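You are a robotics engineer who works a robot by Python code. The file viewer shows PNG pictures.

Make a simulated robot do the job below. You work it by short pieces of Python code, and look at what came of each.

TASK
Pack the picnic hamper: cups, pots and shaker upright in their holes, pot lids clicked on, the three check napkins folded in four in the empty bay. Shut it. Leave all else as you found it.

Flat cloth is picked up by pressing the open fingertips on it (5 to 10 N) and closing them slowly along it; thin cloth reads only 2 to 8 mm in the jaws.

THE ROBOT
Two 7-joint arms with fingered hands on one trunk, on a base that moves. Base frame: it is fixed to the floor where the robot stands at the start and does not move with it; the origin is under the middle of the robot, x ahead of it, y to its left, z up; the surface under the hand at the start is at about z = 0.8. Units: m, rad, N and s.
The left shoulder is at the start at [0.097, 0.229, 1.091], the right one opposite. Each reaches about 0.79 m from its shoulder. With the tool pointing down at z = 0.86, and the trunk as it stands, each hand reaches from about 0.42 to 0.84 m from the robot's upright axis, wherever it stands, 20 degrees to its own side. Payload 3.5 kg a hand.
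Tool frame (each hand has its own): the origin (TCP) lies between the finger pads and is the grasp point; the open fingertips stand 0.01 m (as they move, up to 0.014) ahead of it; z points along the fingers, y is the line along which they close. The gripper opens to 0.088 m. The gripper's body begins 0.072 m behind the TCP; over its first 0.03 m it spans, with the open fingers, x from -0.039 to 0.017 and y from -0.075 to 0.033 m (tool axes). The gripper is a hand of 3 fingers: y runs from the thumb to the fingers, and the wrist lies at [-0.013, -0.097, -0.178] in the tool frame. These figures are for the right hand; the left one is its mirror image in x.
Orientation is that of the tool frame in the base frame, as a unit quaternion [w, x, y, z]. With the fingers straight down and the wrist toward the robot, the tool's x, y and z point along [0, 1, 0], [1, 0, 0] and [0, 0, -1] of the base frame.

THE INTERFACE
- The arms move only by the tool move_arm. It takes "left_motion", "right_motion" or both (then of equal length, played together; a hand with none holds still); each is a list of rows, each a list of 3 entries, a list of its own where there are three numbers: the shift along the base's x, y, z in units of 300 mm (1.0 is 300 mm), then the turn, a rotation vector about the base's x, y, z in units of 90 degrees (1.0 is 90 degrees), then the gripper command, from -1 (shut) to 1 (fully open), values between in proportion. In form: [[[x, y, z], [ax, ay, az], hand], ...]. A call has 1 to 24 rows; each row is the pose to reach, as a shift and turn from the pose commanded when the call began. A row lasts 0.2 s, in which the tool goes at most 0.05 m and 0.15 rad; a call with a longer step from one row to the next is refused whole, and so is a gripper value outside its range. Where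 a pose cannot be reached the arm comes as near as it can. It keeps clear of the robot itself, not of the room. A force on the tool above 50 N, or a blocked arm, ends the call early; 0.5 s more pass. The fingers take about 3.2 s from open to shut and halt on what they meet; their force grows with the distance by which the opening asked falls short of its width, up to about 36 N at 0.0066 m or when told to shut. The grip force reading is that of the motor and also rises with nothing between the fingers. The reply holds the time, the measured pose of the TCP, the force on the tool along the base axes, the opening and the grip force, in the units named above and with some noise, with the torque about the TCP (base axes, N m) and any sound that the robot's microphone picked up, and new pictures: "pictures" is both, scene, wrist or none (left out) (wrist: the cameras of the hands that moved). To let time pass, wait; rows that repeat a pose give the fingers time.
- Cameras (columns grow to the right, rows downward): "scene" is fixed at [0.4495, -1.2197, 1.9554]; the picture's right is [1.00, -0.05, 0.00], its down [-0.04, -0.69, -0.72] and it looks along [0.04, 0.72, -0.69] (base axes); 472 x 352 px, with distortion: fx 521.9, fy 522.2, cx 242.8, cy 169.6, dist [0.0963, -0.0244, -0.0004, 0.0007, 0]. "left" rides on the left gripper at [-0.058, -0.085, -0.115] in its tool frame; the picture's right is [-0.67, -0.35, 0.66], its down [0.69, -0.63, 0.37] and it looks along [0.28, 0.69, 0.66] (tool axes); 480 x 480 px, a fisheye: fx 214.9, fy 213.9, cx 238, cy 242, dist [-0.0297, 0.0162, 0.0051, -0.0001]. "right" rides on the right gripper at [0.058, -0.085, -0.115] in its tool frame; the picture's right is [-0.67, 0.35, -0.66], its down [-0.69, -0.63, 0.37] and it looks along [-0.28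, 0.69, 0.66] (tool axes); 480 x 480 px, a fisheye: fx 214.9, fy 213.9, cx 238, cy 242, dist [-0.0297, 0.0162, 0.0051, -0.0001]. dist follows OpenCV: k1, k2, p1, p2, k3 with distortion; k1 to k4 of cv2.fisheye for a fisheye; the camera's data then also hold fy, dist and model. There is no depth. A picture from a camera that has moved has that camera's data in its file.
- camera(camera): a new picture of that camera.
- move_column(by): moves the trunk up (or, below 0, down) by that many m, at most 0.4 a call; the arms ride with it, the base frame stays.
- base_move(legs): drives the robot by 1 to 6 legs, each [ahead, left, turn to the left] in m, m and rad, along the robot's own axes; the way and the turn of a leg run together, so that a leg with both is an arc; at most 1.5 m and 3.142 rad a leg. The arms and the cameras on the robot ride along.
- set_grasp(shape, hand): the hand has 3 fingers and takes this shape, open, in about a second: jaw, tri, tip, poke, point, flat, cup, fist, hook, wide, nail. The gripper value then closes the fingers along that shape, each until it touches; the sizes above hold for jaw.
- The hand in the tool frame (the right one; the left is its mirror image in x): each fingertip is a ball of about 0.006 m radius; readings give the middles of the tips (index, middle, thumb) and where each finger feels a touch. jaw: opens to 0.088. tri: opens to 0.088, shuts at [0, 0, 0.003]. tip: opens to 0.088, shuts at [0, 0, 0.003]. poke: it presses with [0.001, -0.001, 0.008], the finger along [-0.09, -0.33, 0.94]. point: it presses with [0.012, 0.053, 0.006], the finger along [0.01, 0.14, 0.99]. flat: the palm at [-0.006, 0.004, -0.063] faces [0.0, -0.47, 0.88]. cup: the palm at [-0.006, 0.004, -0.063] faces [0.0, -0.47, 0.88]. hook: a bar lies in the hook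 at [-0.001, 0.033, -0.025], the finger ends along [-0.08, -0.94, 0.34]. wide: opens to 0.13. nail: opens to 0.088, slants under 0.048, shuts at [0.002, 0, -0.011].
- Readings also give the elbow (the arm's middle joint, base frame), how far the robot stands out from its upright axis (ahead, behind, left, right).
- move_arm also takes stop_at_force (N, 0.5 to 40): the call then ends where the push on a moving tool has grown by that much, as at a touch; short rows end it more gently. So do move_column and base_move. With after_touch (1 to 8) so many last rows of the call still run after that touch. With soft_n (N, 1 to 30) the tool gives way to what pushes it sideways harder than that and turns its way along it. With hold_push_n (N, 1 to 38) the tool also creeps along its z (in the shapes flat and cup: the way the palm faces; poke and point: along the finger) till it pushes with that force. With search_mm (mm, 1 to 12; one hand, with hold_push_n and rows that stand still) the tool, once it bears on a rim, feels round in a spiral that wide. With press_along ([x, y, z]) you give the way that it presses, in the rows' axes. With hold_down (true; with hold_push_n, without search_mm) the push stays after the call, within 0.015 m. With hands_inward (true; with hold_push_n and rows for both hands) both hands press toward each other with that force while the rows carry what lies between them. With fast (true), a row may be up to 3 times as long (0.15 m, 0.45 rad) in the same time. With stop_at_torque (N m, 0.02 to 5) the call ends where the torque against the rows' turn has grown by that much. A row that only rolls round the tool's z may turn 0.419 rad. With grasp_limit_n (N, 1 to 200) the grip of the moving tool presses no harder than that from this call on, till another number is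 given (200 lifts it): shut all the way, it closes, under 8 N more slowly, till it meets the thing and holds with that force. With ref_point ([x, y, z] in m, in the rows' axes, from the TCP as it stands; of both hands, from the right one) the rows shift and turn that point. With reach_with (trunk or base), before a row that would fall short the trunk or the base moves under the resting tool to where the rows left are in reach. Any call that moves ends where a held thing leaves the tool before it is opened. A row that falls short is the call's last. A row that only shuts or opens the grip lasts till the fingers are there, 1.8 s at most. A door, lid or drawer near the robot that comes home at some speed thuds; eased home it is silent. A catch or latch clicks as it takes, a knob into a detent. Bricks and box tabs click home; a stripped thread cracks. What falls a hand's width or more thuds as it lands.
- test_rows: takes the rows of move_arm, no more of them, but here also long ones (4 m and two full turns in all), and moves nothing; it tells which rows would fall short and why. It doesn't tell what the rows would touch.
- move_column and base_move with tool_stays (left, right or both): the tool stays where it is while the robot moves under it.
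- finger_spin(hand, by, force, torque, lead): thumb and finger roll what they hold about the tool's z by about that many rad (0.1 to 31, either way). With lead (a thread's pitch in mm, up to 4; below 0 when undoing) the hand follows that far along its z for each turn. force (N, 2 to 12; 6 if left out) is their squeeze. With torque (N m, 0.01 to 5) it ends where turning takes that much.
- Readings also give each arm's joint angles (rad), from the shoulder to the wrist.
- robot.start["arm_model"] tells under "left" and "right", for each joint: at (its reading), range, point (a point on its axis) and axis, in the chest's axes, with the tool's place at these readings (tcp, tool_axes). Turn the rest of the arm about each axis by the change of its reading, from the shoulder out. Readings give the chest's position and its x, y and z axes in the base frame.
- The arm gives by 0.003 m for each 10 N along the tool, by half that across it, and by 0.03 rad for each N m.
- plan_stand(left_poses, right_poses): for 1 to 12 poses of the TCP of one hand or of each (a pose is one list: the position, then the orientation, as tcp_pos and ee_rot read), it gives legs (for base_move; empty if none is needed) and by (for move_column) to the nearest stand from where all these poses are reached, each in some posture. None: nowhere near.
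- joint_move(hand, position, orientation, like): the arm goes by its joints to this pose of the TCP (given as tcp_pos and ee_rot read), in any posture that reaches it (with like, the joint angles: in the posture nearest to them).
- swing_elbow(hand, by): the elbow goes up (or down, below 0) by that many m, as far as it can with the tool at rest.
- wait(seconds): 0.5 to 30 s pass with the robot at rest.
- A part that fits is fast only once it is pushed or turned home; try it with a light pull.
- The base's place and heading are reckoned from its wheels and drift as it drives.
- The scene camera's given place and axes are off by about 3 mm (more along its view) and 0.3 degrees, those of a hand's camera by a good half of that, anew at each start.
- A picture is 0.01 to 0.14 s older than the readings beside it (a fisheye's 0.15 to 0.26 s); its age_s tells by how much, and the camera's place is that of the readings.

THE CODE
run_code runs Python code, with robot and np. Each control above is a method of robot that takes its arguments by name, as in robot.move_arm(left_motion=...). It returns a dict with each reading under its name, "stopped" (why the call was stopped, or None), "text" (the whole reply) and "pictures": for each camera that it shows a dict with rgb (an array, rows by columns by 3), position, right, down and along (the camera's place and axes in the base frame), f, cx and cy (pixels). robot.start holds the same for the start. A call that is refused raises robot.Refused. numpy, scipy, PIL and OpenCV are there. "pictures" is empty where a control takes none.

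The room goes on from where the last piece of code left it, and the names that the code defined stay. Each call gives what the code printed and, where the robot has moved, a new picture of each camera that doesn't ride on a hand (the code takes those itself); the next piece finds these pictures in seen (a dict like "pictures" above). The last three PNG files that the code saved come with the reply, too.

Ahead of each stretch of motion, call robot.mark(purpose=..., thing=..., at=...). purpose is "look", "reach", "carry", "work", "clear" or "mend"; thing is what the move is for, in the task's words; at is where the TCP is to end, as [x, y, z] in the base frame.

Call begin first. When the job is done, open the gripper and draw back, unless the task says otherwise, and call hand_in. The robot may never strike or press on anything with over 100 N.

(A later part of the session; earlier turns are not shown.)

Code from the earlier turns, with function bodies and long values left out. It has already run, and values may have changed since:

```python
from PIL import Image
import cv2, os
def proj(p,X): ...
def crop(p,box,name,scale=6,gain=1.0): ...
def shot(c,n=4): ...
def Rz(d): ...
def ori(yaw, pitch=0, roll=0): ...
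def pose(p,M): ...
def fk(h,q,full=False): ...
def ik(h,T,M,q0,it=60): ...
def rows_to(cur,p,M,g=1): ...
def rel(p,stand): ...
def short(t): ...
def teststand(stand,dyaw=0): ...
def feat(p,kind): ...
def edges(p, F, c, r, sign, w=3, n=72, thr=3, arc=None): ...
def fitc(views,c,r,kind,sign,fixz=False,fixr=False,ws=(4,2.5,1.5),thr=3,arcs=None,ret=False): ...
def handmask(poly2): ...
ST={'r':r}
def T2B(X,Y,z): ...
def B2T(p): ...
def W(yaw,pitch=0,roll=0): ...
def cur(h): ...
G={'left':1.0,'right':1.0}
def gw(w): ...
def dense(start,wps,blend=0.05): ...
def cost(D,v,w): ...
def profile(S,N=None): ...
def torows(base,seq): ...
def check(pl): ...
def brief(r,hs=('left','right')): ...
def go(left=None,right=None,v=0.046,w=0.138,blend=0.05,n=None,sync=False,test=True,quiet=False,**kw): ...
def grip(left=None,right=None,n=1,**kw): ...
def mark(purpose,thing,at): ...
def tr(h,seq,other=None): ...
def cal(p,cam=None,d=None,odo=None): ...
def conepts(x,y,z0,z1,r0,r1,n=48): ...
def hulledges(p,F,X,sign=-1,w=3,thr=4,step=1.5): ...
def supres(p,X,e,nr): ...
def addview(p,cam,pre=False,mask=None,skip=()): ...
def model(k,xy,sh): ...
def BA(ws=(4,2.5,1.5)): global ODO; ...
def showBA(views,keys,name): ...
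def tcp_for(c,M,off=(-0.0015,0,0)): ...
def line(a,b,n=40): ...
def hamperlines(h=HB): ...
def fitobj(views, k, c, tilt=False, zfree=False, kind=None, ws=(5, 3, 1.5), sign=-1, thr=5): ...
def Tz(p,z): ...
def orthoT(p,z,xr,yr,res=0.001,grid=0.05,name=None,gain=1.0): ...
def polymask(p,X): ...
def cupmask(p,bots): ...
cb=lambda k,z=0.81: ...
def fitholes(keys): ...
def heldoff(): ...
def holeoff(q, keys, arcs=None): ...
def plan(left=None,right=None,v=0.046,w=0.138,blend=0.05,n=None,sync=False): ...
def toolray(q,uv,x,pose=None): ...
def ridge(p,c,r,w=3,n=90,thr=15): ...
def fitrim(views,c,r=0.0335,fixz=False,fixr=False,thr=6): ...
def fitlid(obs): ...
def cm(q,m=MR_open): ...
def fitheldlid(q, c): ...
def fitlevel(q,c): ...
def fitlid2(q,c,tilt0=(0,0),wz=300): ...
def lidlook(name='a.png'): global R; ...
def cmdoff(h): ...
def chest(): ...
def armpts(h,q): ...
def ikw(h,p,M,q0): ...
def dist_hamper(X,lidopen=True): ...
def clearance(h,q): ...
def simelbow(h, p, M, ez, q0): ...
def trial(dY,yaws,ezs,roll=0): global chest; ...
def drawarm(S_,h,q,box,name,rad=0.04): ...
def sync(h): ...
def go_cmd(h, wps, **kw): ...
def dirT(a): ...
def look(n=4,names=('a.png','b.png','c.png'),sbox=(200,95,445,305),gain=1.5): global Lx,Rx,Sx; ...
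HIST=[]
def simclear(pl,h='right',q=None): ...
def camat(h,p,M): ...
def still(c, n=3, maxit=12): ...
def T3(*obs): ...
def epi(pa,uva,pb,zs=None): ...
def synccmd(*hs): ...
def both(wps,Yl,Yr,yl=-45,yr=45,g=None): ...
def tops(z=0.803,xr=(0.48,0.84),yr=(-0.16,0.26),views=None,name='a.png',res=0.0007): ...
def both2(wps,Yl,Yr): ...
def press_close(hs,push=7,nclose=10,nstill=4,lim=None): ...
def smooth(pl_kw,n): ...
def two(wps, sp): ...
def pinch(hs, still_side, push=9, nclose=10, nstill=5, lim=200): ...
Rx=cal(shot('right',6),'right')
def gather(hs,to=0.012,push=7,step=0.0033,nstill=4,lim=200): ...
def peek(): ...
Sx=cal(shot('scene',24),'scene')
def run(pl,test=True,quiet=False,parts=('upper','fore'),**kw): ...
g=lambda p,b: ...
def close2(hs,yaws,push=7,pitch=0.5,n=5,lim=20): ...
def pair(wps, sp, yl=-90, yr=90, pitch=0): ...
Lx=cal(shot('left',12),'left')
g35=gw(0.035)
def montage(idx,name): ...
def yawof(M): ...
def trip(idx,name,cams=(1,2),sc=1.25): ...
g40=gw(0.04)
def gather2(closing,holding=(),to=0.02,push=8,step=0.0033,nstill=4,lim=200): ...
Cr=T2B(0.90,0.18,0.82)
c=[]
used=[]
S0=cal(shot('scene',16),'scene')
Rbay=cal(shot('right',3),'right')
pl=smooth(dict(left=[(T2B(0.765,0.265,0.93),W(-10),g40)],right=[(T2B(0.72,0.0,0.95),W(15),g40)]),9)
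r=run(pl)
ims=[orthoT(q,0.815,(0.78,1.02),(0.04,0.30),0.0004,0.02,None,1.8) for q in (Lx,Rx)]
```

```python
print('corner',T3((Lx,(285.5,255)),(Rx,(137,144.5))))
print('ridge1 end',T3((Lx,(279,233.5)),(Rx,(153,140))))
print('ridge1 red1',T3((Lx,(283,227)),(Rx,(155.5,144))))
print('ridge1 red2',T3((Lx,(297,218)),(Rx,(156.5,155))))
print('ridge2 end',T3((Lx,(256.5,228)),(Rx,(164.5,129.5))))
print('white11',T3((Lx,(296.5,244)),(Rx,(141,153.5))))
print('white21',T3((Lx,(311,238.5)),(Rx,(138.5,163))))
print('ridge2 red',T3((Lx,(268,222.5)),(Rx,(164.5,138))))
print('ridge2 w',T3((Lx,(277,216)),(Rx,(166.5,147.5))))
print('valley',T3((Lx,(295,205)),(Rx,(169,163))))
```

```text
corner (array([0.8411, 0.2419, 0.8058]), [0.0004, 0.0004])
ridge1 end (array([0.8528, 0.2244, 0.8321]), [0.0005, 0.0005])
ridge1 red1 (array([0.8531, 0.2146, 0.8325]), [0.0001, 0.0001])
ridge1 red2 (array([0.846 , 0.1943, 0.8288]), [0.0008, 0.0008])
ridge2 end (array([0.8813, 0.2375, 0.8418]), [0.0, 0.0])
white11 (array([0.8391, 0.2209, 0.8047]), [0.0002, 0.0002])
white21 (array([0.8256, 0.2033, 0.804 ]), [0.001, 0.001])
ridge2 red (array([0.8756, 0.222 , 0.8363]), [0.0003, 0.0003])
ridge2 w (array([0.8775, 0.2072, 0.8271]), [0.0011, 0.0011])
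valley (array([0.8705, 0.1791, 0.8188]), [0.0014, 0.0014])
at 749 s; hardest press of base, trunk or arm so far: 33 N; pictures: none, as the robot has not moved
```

```python
g24=gw(0.024)
mark('reach','red napkin',T2B(0.85,0.208,0.812))
pl=smooth(dict(left=[(T2B(0.835,0.215,0.89),W(-15,0.5),g24),(T2B(0.850,0.209,0.858),W(-15,1),g24)]),8)
print(check(pl),tr('left',[(T2B(0.85,0.209,0.805),W(-15,1))]))
r=run(pl); print(r['left_fingertips'])
look(6,(None,None,None)); crop(Lx,(190,190,370,370),'b.png',6,1.8); crop(Rx,(110,80,225,215),'c.png',8,1.8);
```

```text
[] ok
t=751.3 stopped=None
 left p=[0.8714 0.0831 0.8584] T=[0.8499 0.2095 0.8584] F=[0.  0.7 1.4] w=0.0220 gf=0.0 elbowT=[0.51 0.39 1.09] q=[ 1.76  0.77 -1.54  1.07  1.67 -0.91  0.77]
  left joints allow a turn about the tool's z of: [0.698, -1.222]
  hardest press of base, trunk or arm so far: 33 N
  stops so far: 1
[[-0.0048, 0.0182, 0.0029], [0.0085, 0.0182, 0.0029], [0.0001, -0.0176, 0.003]]
at 751 s; hardest press of base, trunk or arm so far: 33 N; pictures: scene, b.png, c.png
```

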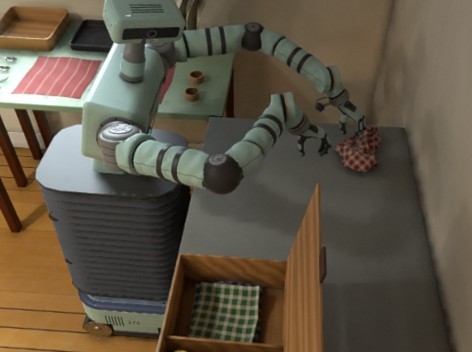

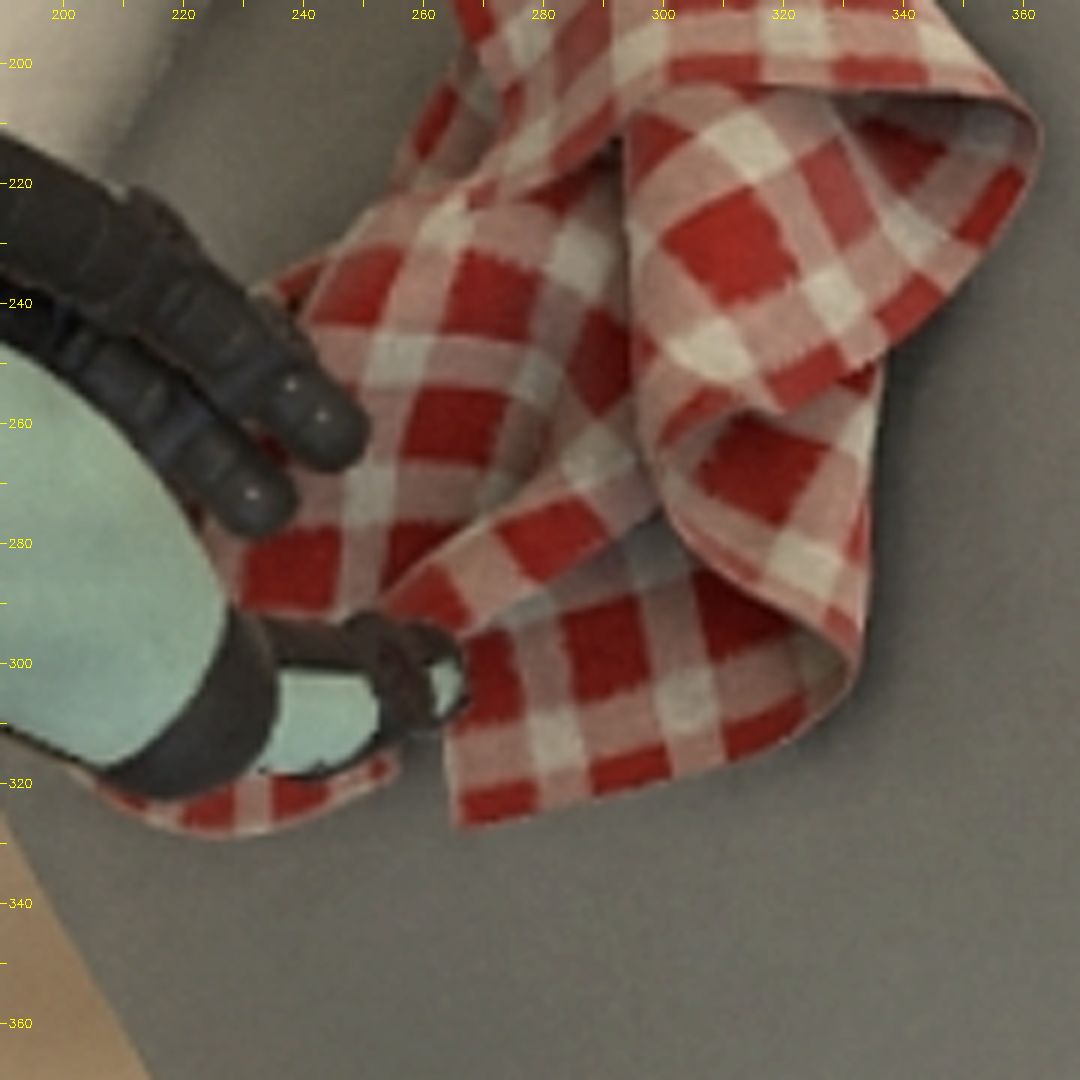

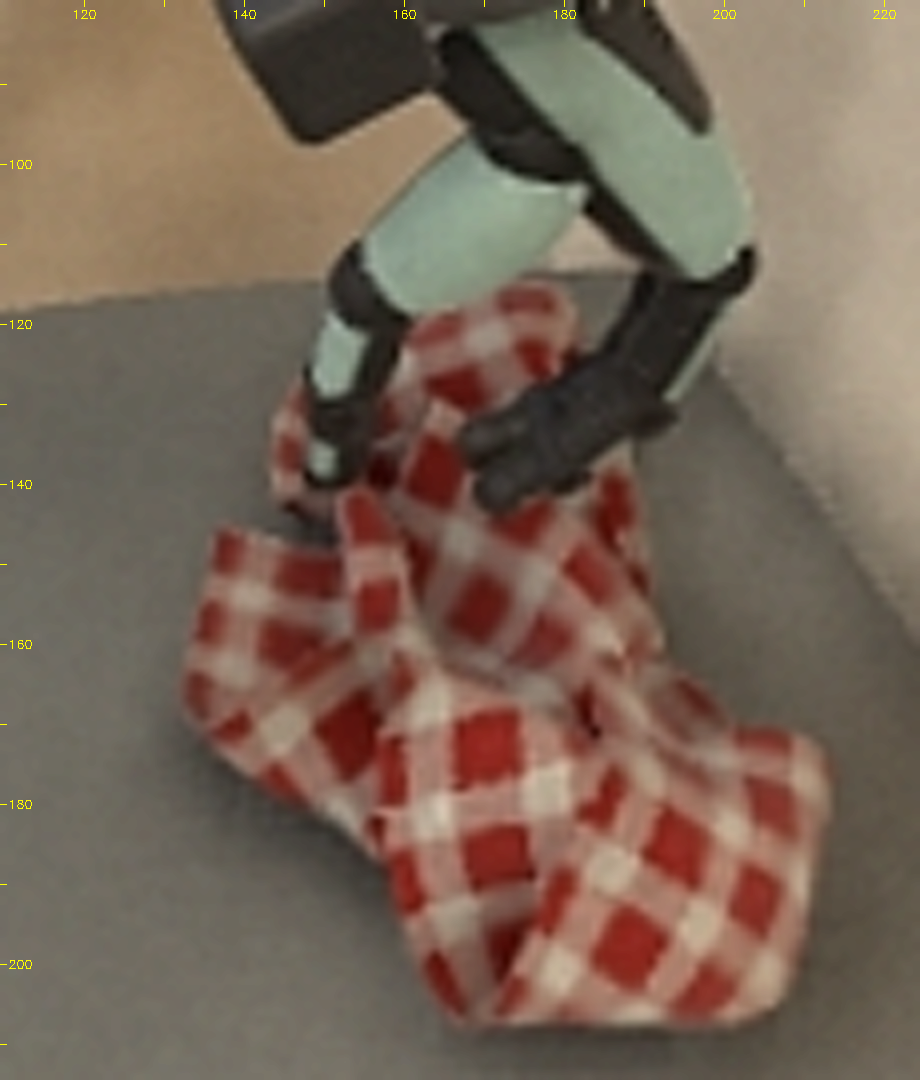

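```python
pl=smooth(dict(left=[(T2B(0.85,0.21,0.815),W(-15,1),g24)]),5); run(pl,quiet=True)
mark('work','red napkin',T2B(0.85,0.21,0.81))
r=press_close(('left',),push=6,nclose=6,nstill=2,lim=25)
look(4,(None,None,None)); crop(Lx,(190,190,370,370),'b.png',6,1.8); crop(Rx,(110,80,225,215),'c.png',8,1.8);
```

```text
t=756.1 stopped=None
 left p=[0.8718 0.0827 0.8104] T=[0.8504 0.2092 0.8104] F=[-0.2 -0.9  7.2] w=0.0066 gf=25.1 elbowT=[0.51 0.39 1.06] q=[ 1.68  0.73 -1.54  1.03  1.58 -0.81  0.76]
  left_mean force: [0.92, -0.88, 4.9]
  right_mean force: [-0.87, 0.57, -0.31]
  left joints allow a turn about the tool's z of: [0.698, -1.222]
  hardest press of base, trunk or arm so far: 33 N
  stops so far: 1
left [[-0.004, 0.0067, 0.0017], [0.0083, 0.0083, 0.0021], [0.0036, -0.0023, 0.0001]]
at 756 s; hardest press of base, trunk or arm so far: 33 N; pictures: scene, b.png, c.png
```

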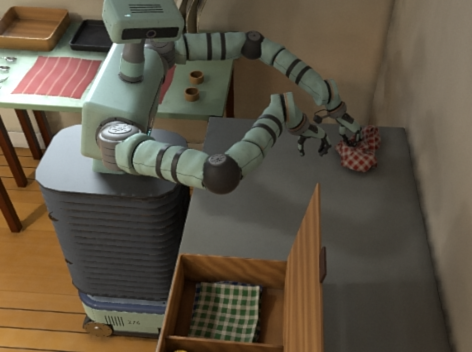

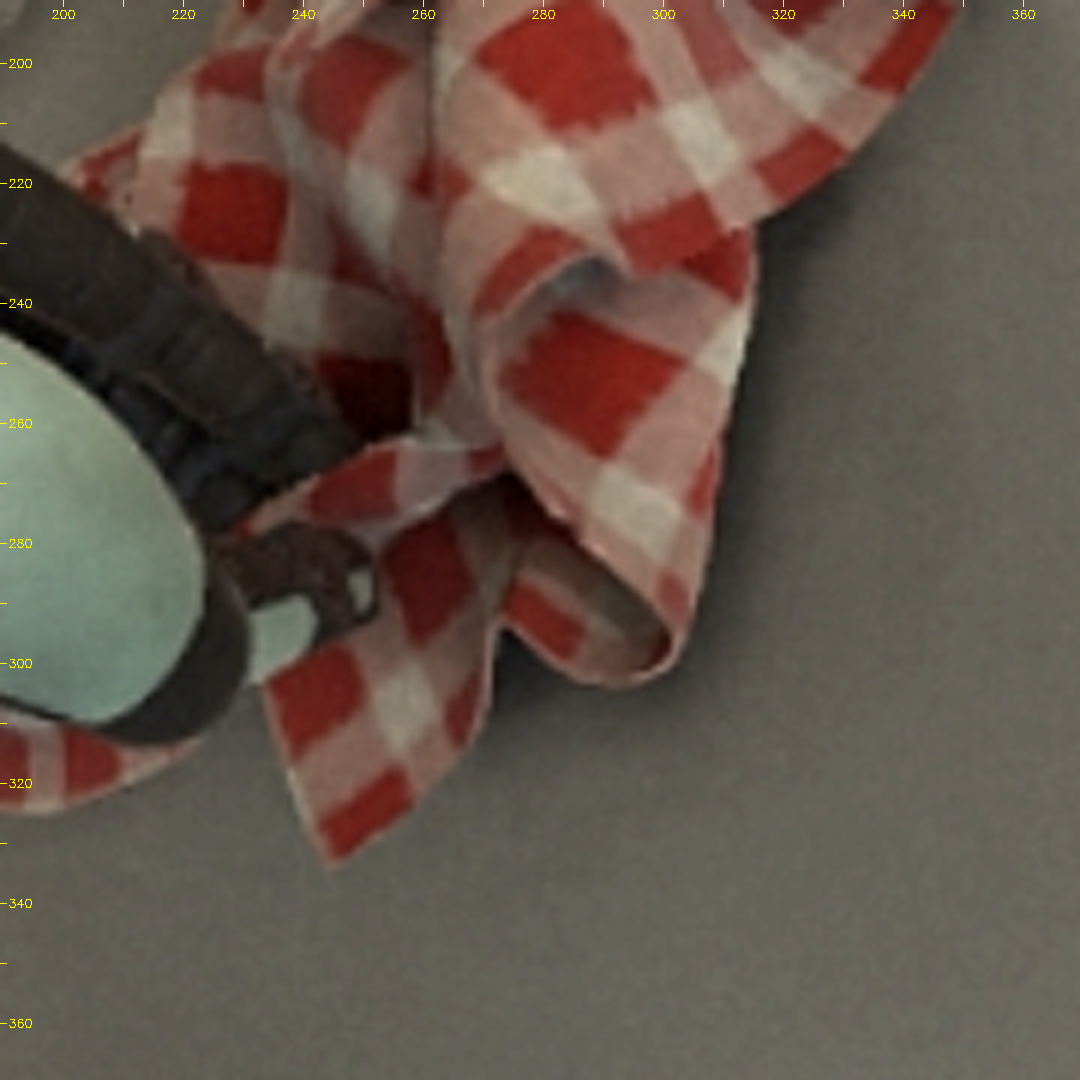

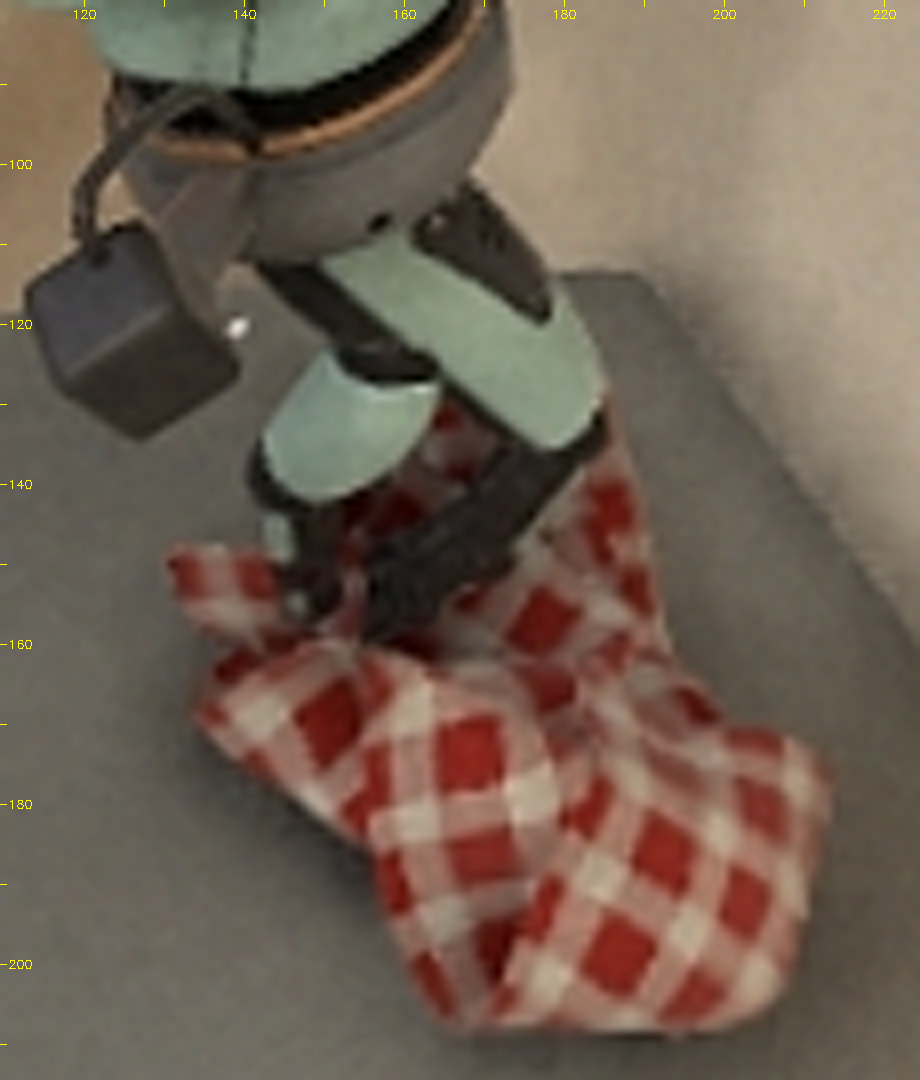

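```python
synccmd('left')
mark('carry','red napkin',T2B(0.67,0.0,1.2))
pl=smooth(dict(left=[(T2B(0.83,0.205,0.90),W(-17)),(T2B(0.76,0.16,1.08),W(-30)),(T2B(0.67,0.0,1.20),W(-45))],
               right=[(T2B(0.62,-0.16,0.99),W(30),g40),(T2B(0.58,-0.23,1.0),W(40),g40)]),18)
print(len(pl['left']),check(pl),simclear(pl,'right'))
r=run(pl)
still('scene'); look(3,(None,'b.png','c.png')); crop(Sx,(240,20,380,220),'a.png',5,1.5);
```

```text
20 [] ((0.121, 'wrist'), array([ 1.58,  1.91, -1.12,  2.14,  2.26, -1.09,  0.24]))
t=761.2 stopped=None
 left p=[ 0.6621 -0.0975  1.1998] T=[6.6920e-01 3.0000e-04 1.1998e+00] F=[0.2 1.6 0.2] w=0.0056 gf=24.7 elbowT=[0.46 0.3  1.26] q=[ 2.4   0.63 -1.3   1.09  2.36 -1.58  0.76]
 right p=[ 0.5405 -0.3121  1.0001] T=[ 0.5803 -0.2298  1.0001] F=[ 0.4 -0.4  0.3] w=0.0388 gf=0.1 elbowT=[ 0.27 -0.46  1.16] q=[ 1.56  1.92 -1.08  2.15  2.27 -1.1   0.25]
  left joints allow a turn about the tool's z of: [0.698, -1.396]
  right joints allow a turn about the tool's z of: [1.745, -0.873]
  hardest press of base, trunk or arm so far: 33 N
  stops so far: 1
at 763 s; hardest press of base, trunk or arm so far: 33 N; pictures: scene, b.png, c.png, a.png
```

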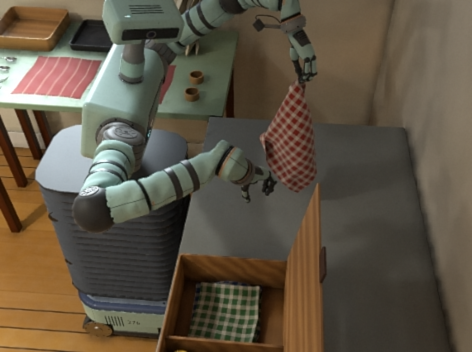

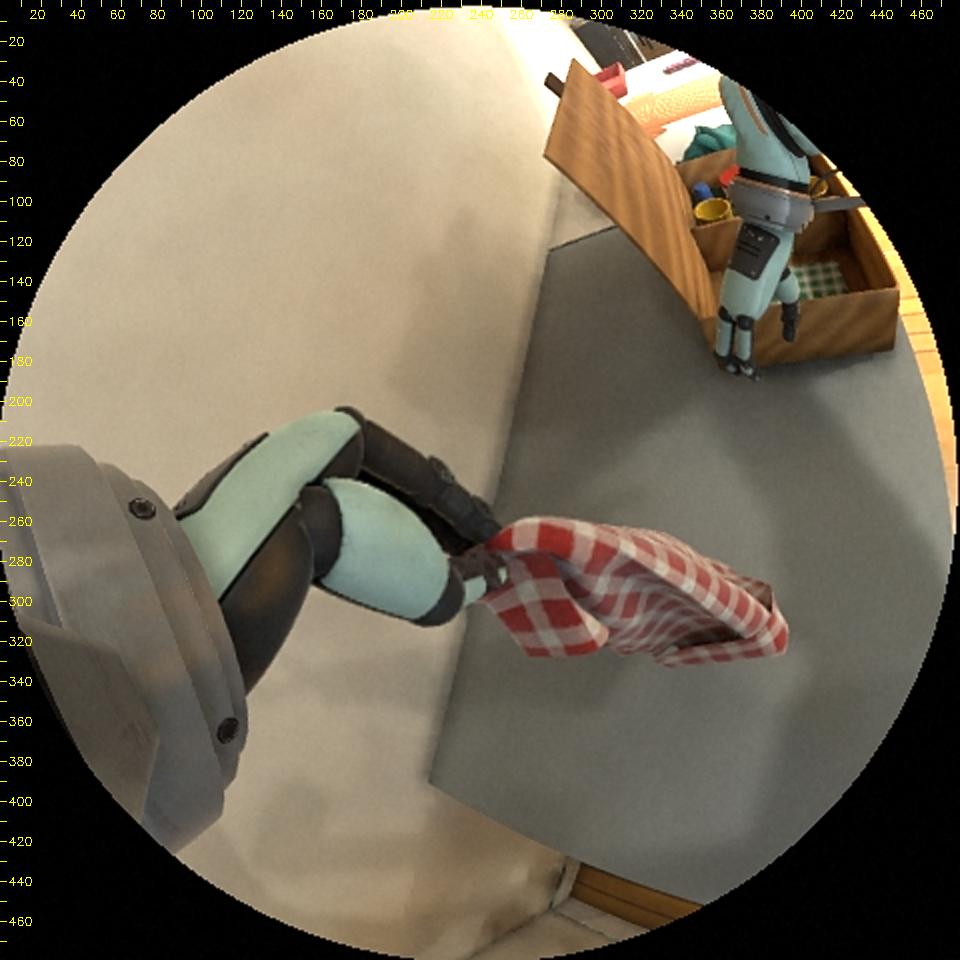

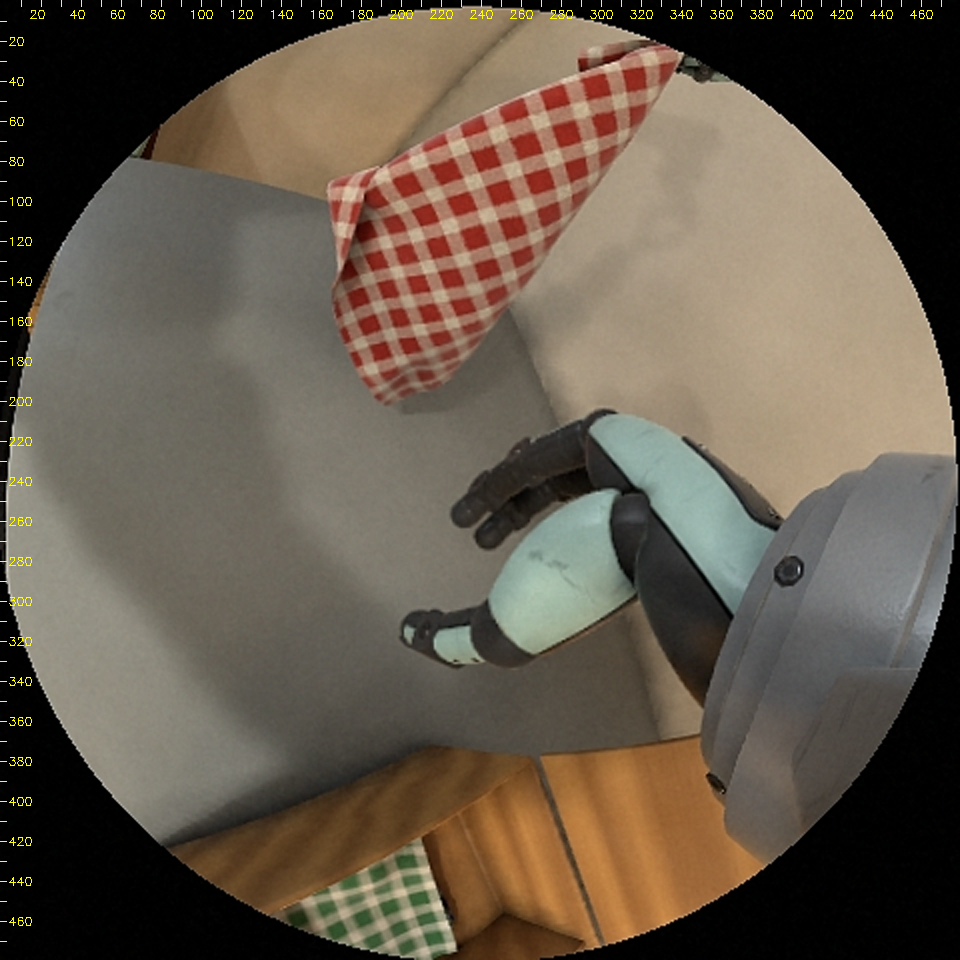

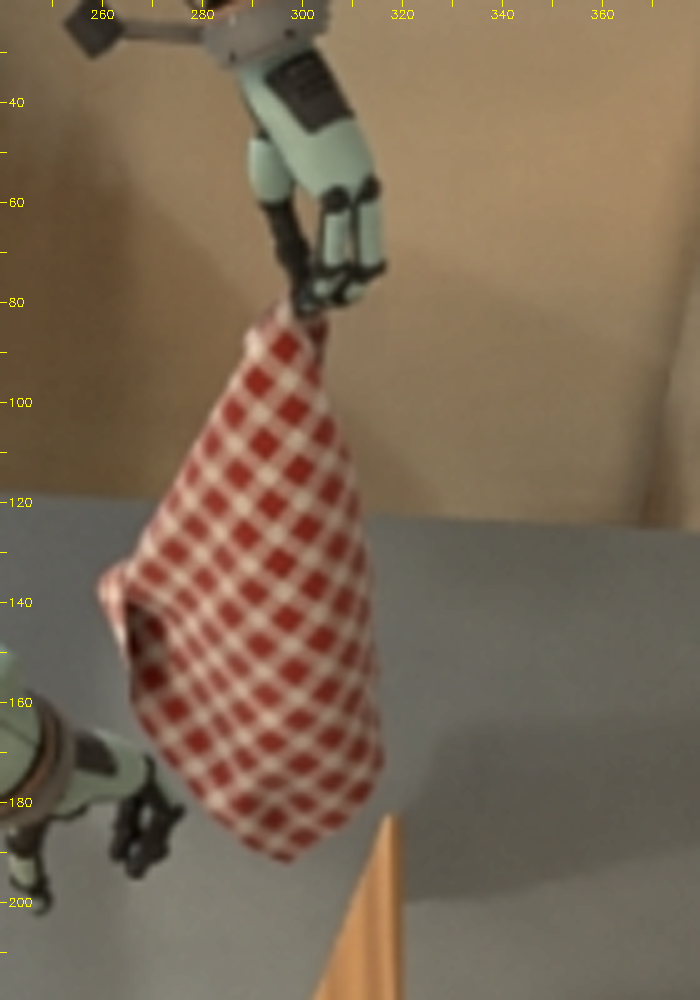

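```python
look(6,(None,None,None))
crop(Lx,(230,240,410,350),'b.png',7,1.5); crop(Rx,(150,10,350,215),'c.png',5,1.5)
print(T3((Sx,(259.5,136)),(Rx,(163,91))), T3((Sx,(297,192)),(Rx,(193,202))), T3((Sx,(316,172)),(Rx,(225,188))))
for P_ in [T3((Sx,(259.5,136)),(Rx,(163,91)))[0],T3((Sx,(297,192)),(Rx,(193,202)))[0],T3((Sx,(316,172)),(Rx,(225,188)))[0]]: print(proj(Lx,T2B(*P_)))
```

```text
(array([ 0.5662, -0.001 ,  0.9934]), [0.0015, 0.0015]) (array([ 0.6851, -0.072 ,  0.8504]), [0.0039, 0.0039]) (array([ 0.7327, -0.0533,  0.9   ]), [0.0092, 0.0092])
[[396.89341828 316.46113986]]
[[347.01161332 284.39165462]]
[[318.86115951 287.41905258]]
at 763 s; hardest press of base, trunk or arm so far: 33 N; pictures: b.png, c.png
```

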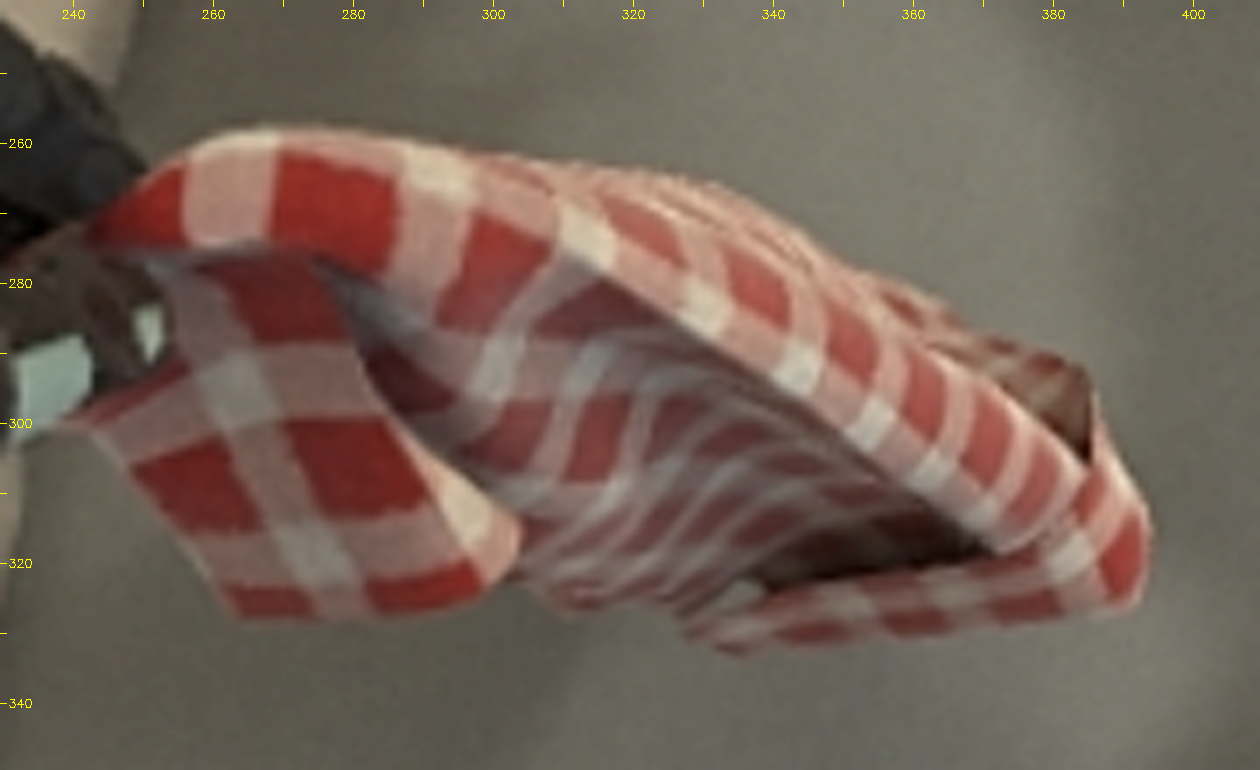

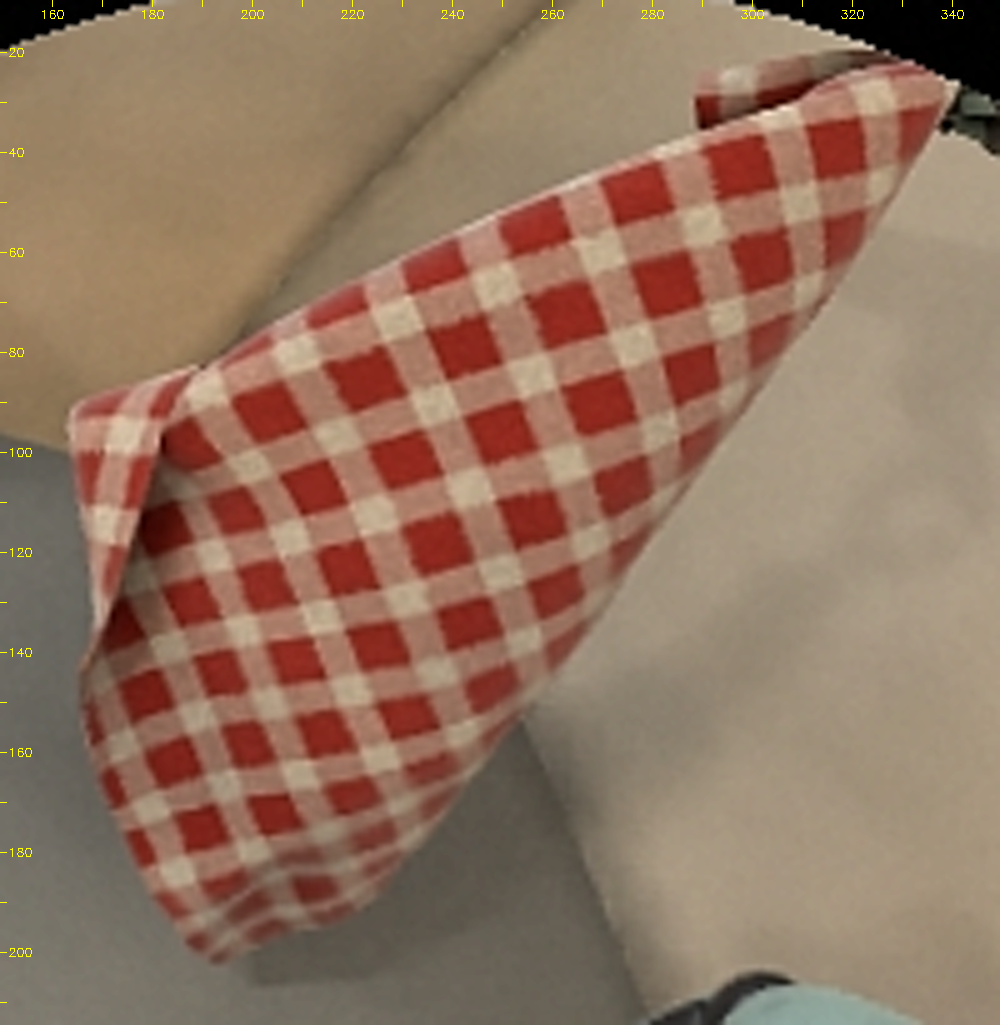

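```python
mark('carry','red napkin',T2B(0.69,0.27,0.87))
pl=smooth(dict(left=[(T2B(0.69,-0.04,1.165),W(-35)),(T2B(0.695,0.0,1.14),W(-32)),(T2B(0.70,0.09,1.085),W(-30)),(T2B(0.70,0.18,0.98),W(-30)),(T2B(0.695,0.235,0.89),W(-32)),(T2B(0.69,0.275,0.87),W(-35))]),20)
print(len(pl['left']),check(pl))
r=run(pl)
look(4,(None,'b.png','c.png'))
ims=[orthoT(q,0.806,(0.46,0.90),(-0.16,0.30),0.0007,0.04,None,1.6) for q in (Sx,Rx,Lx)]
Image.fromarray(np.hstack(ims)).save('a.png')
```

```text
20 []
t=768.2 stopped=None
 left p=[0.7229 0.1705 0.8698] T=[0.6902 0.2743 0.8698] F=[-1.2  0.1  0. ] w=0.0056 gf=25.0 elbowT=[0.41 0.53 1.12] q=[ 1.68  1.35 -1.51  1.86  1.67 -0.82  0.57]
  left joints allow a turn about the tool's z of: [1.745, -2.443]
  hardest press of base, trunk or arm so far: 33 N
  stops so far: 1
at 768 s; hardest press of base, trunk or arm so far: 33 N; pictures: scene, b.png, c.png, a.png
```

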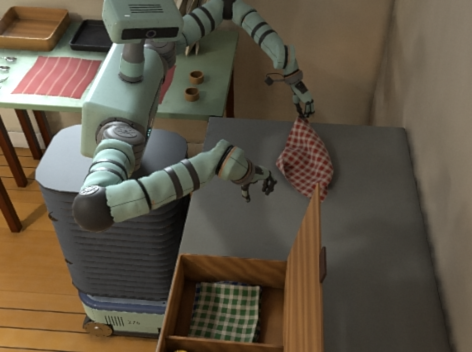

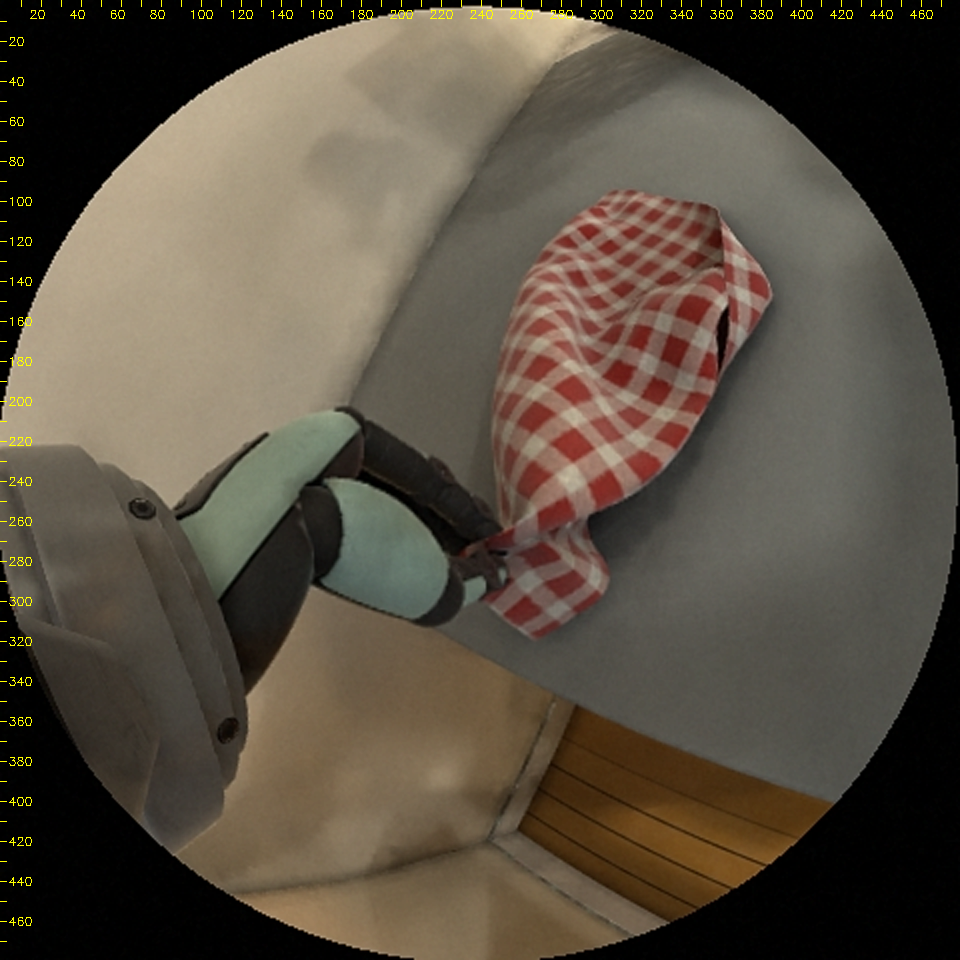

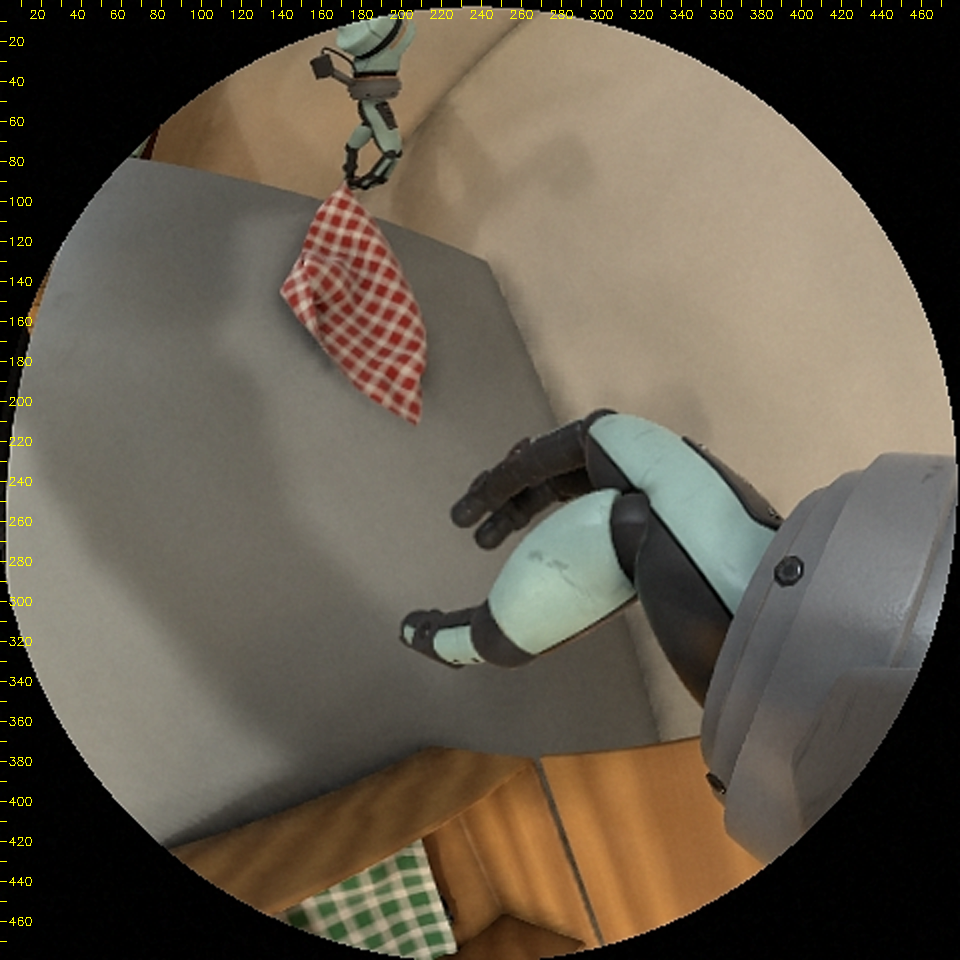

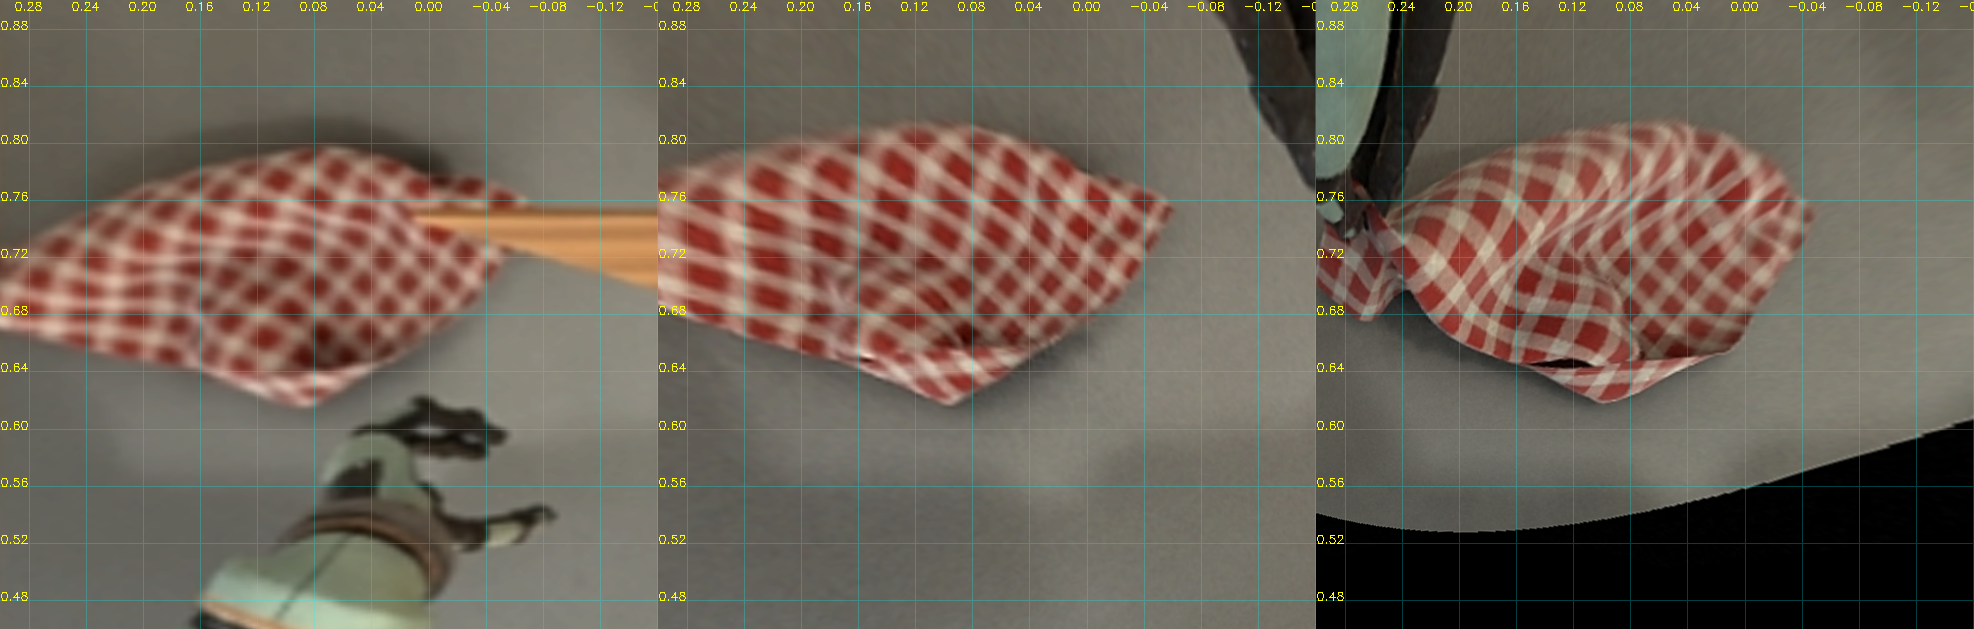

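```python
look(12,(None,None,None))
crop(Lx,(300,90,400,220),'b.png',9,1.6); crop(Rx,(130,100,200,200),'c.png',11,1.6); crop(Sx,(265,130,320,200),'a.png',14,1.5)
print(T3((Lx,(385.5,148)),(Rx,(139.5,145.5))))
```

```text
(array([0.6183, 0.0989, 0.8037]), [0.0005, 0.0005])
at 768 s; hardest press of base, trunk or arm so far: 33 N; pictures: b.png, c.png, a.png
```

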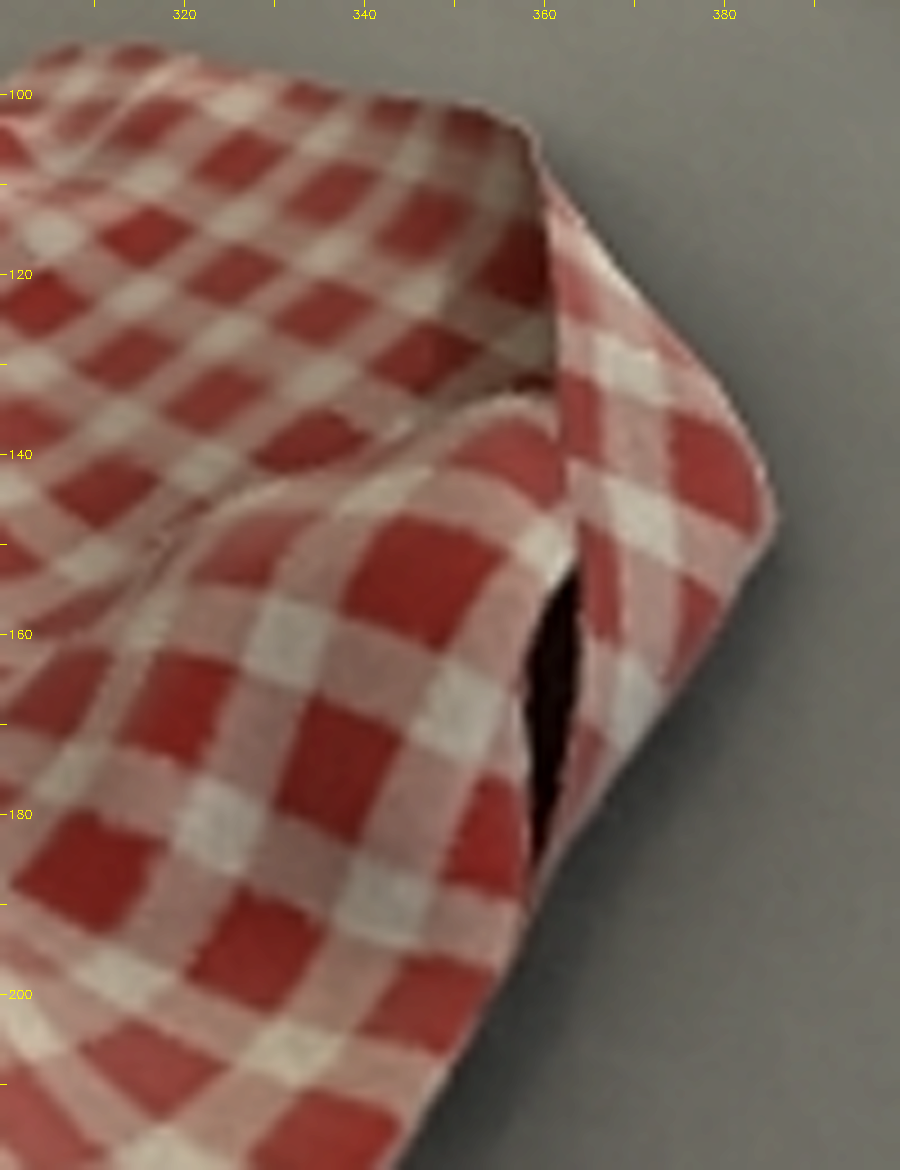

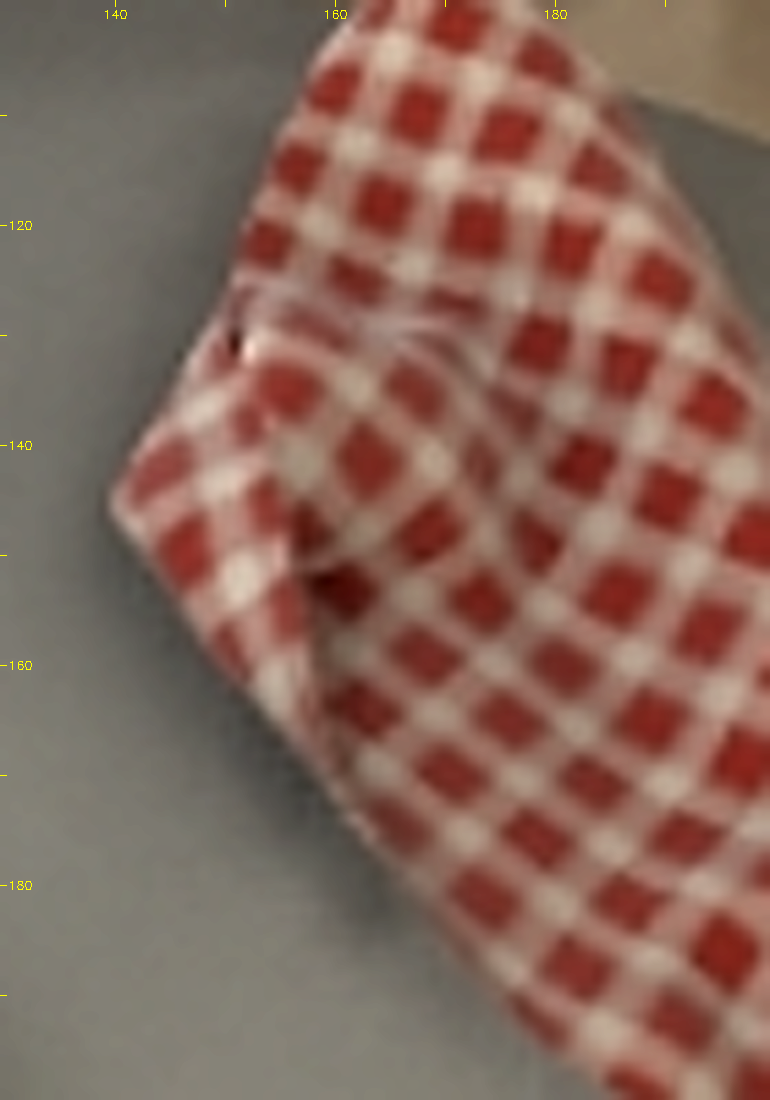

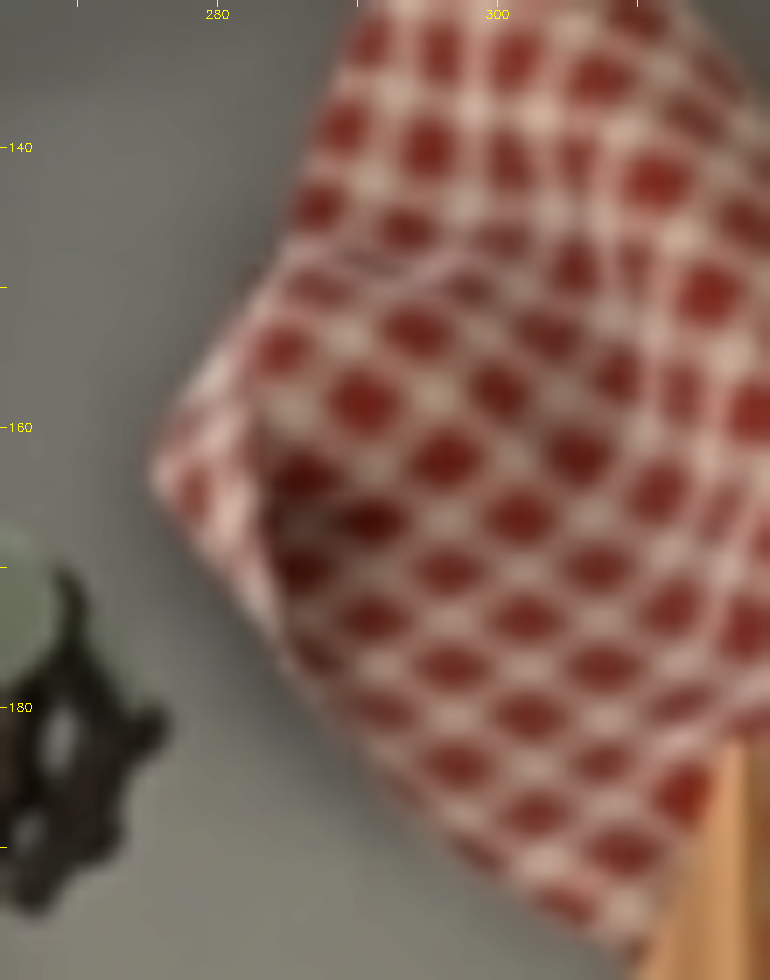

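```python
for a,b in [((364,117),(154.7,162)),((369,130),(151.7,152)),((370.5,147),(149.7,143.3)),((370,168),(148,137)),((361.5,127),(156.8,152)),((363,143),(154.5,142)),((358,104),(161,170))]:
    print(a,T3((Lx,a),(Rx,b)))
ims=[orthoT(q,0.804,(0.60,0.82),(-0.08,0.14),0.00025,0.02,None,1.6) for q in (Rx,Lx)]
Image.fromarray(np.hstack(ims)).save('a.png')
orthoT(Sx,0.804,(0.60,0.82),(-0.08,0.14),0.00025,0.02,'b.png',1.6);
```

```text
(364, 117) (array([0.6448, 0.0492, 0.8112]), [0.0012, 0.0012])
(369, 130) (array([0.6389, 0.0756, 0.8122]), [0.0022, 0.0022])
(370.5, 147) (array([0.6367, 0.1027, 0.8113]), [0.0022, 0.0022])
(370, 168) (array([0.6369, 0.1285, 0.8064]), [0.0018, 0.0018])
(361.5, 127) (array([0.6478, 0.0734, 0.8165]), [0.003, 0.003])
(363, 143) (array([0.6445, 0.1021, 0.8179]), [0.0029, 0.0029])
(358, 104) (array([0.6528, 0.0251, 0.8162]), [0.0022, 0.0022])
at 768 s; hardest press of base, trunk or arm so far: 33 N; pictures: a.png, b.png
```

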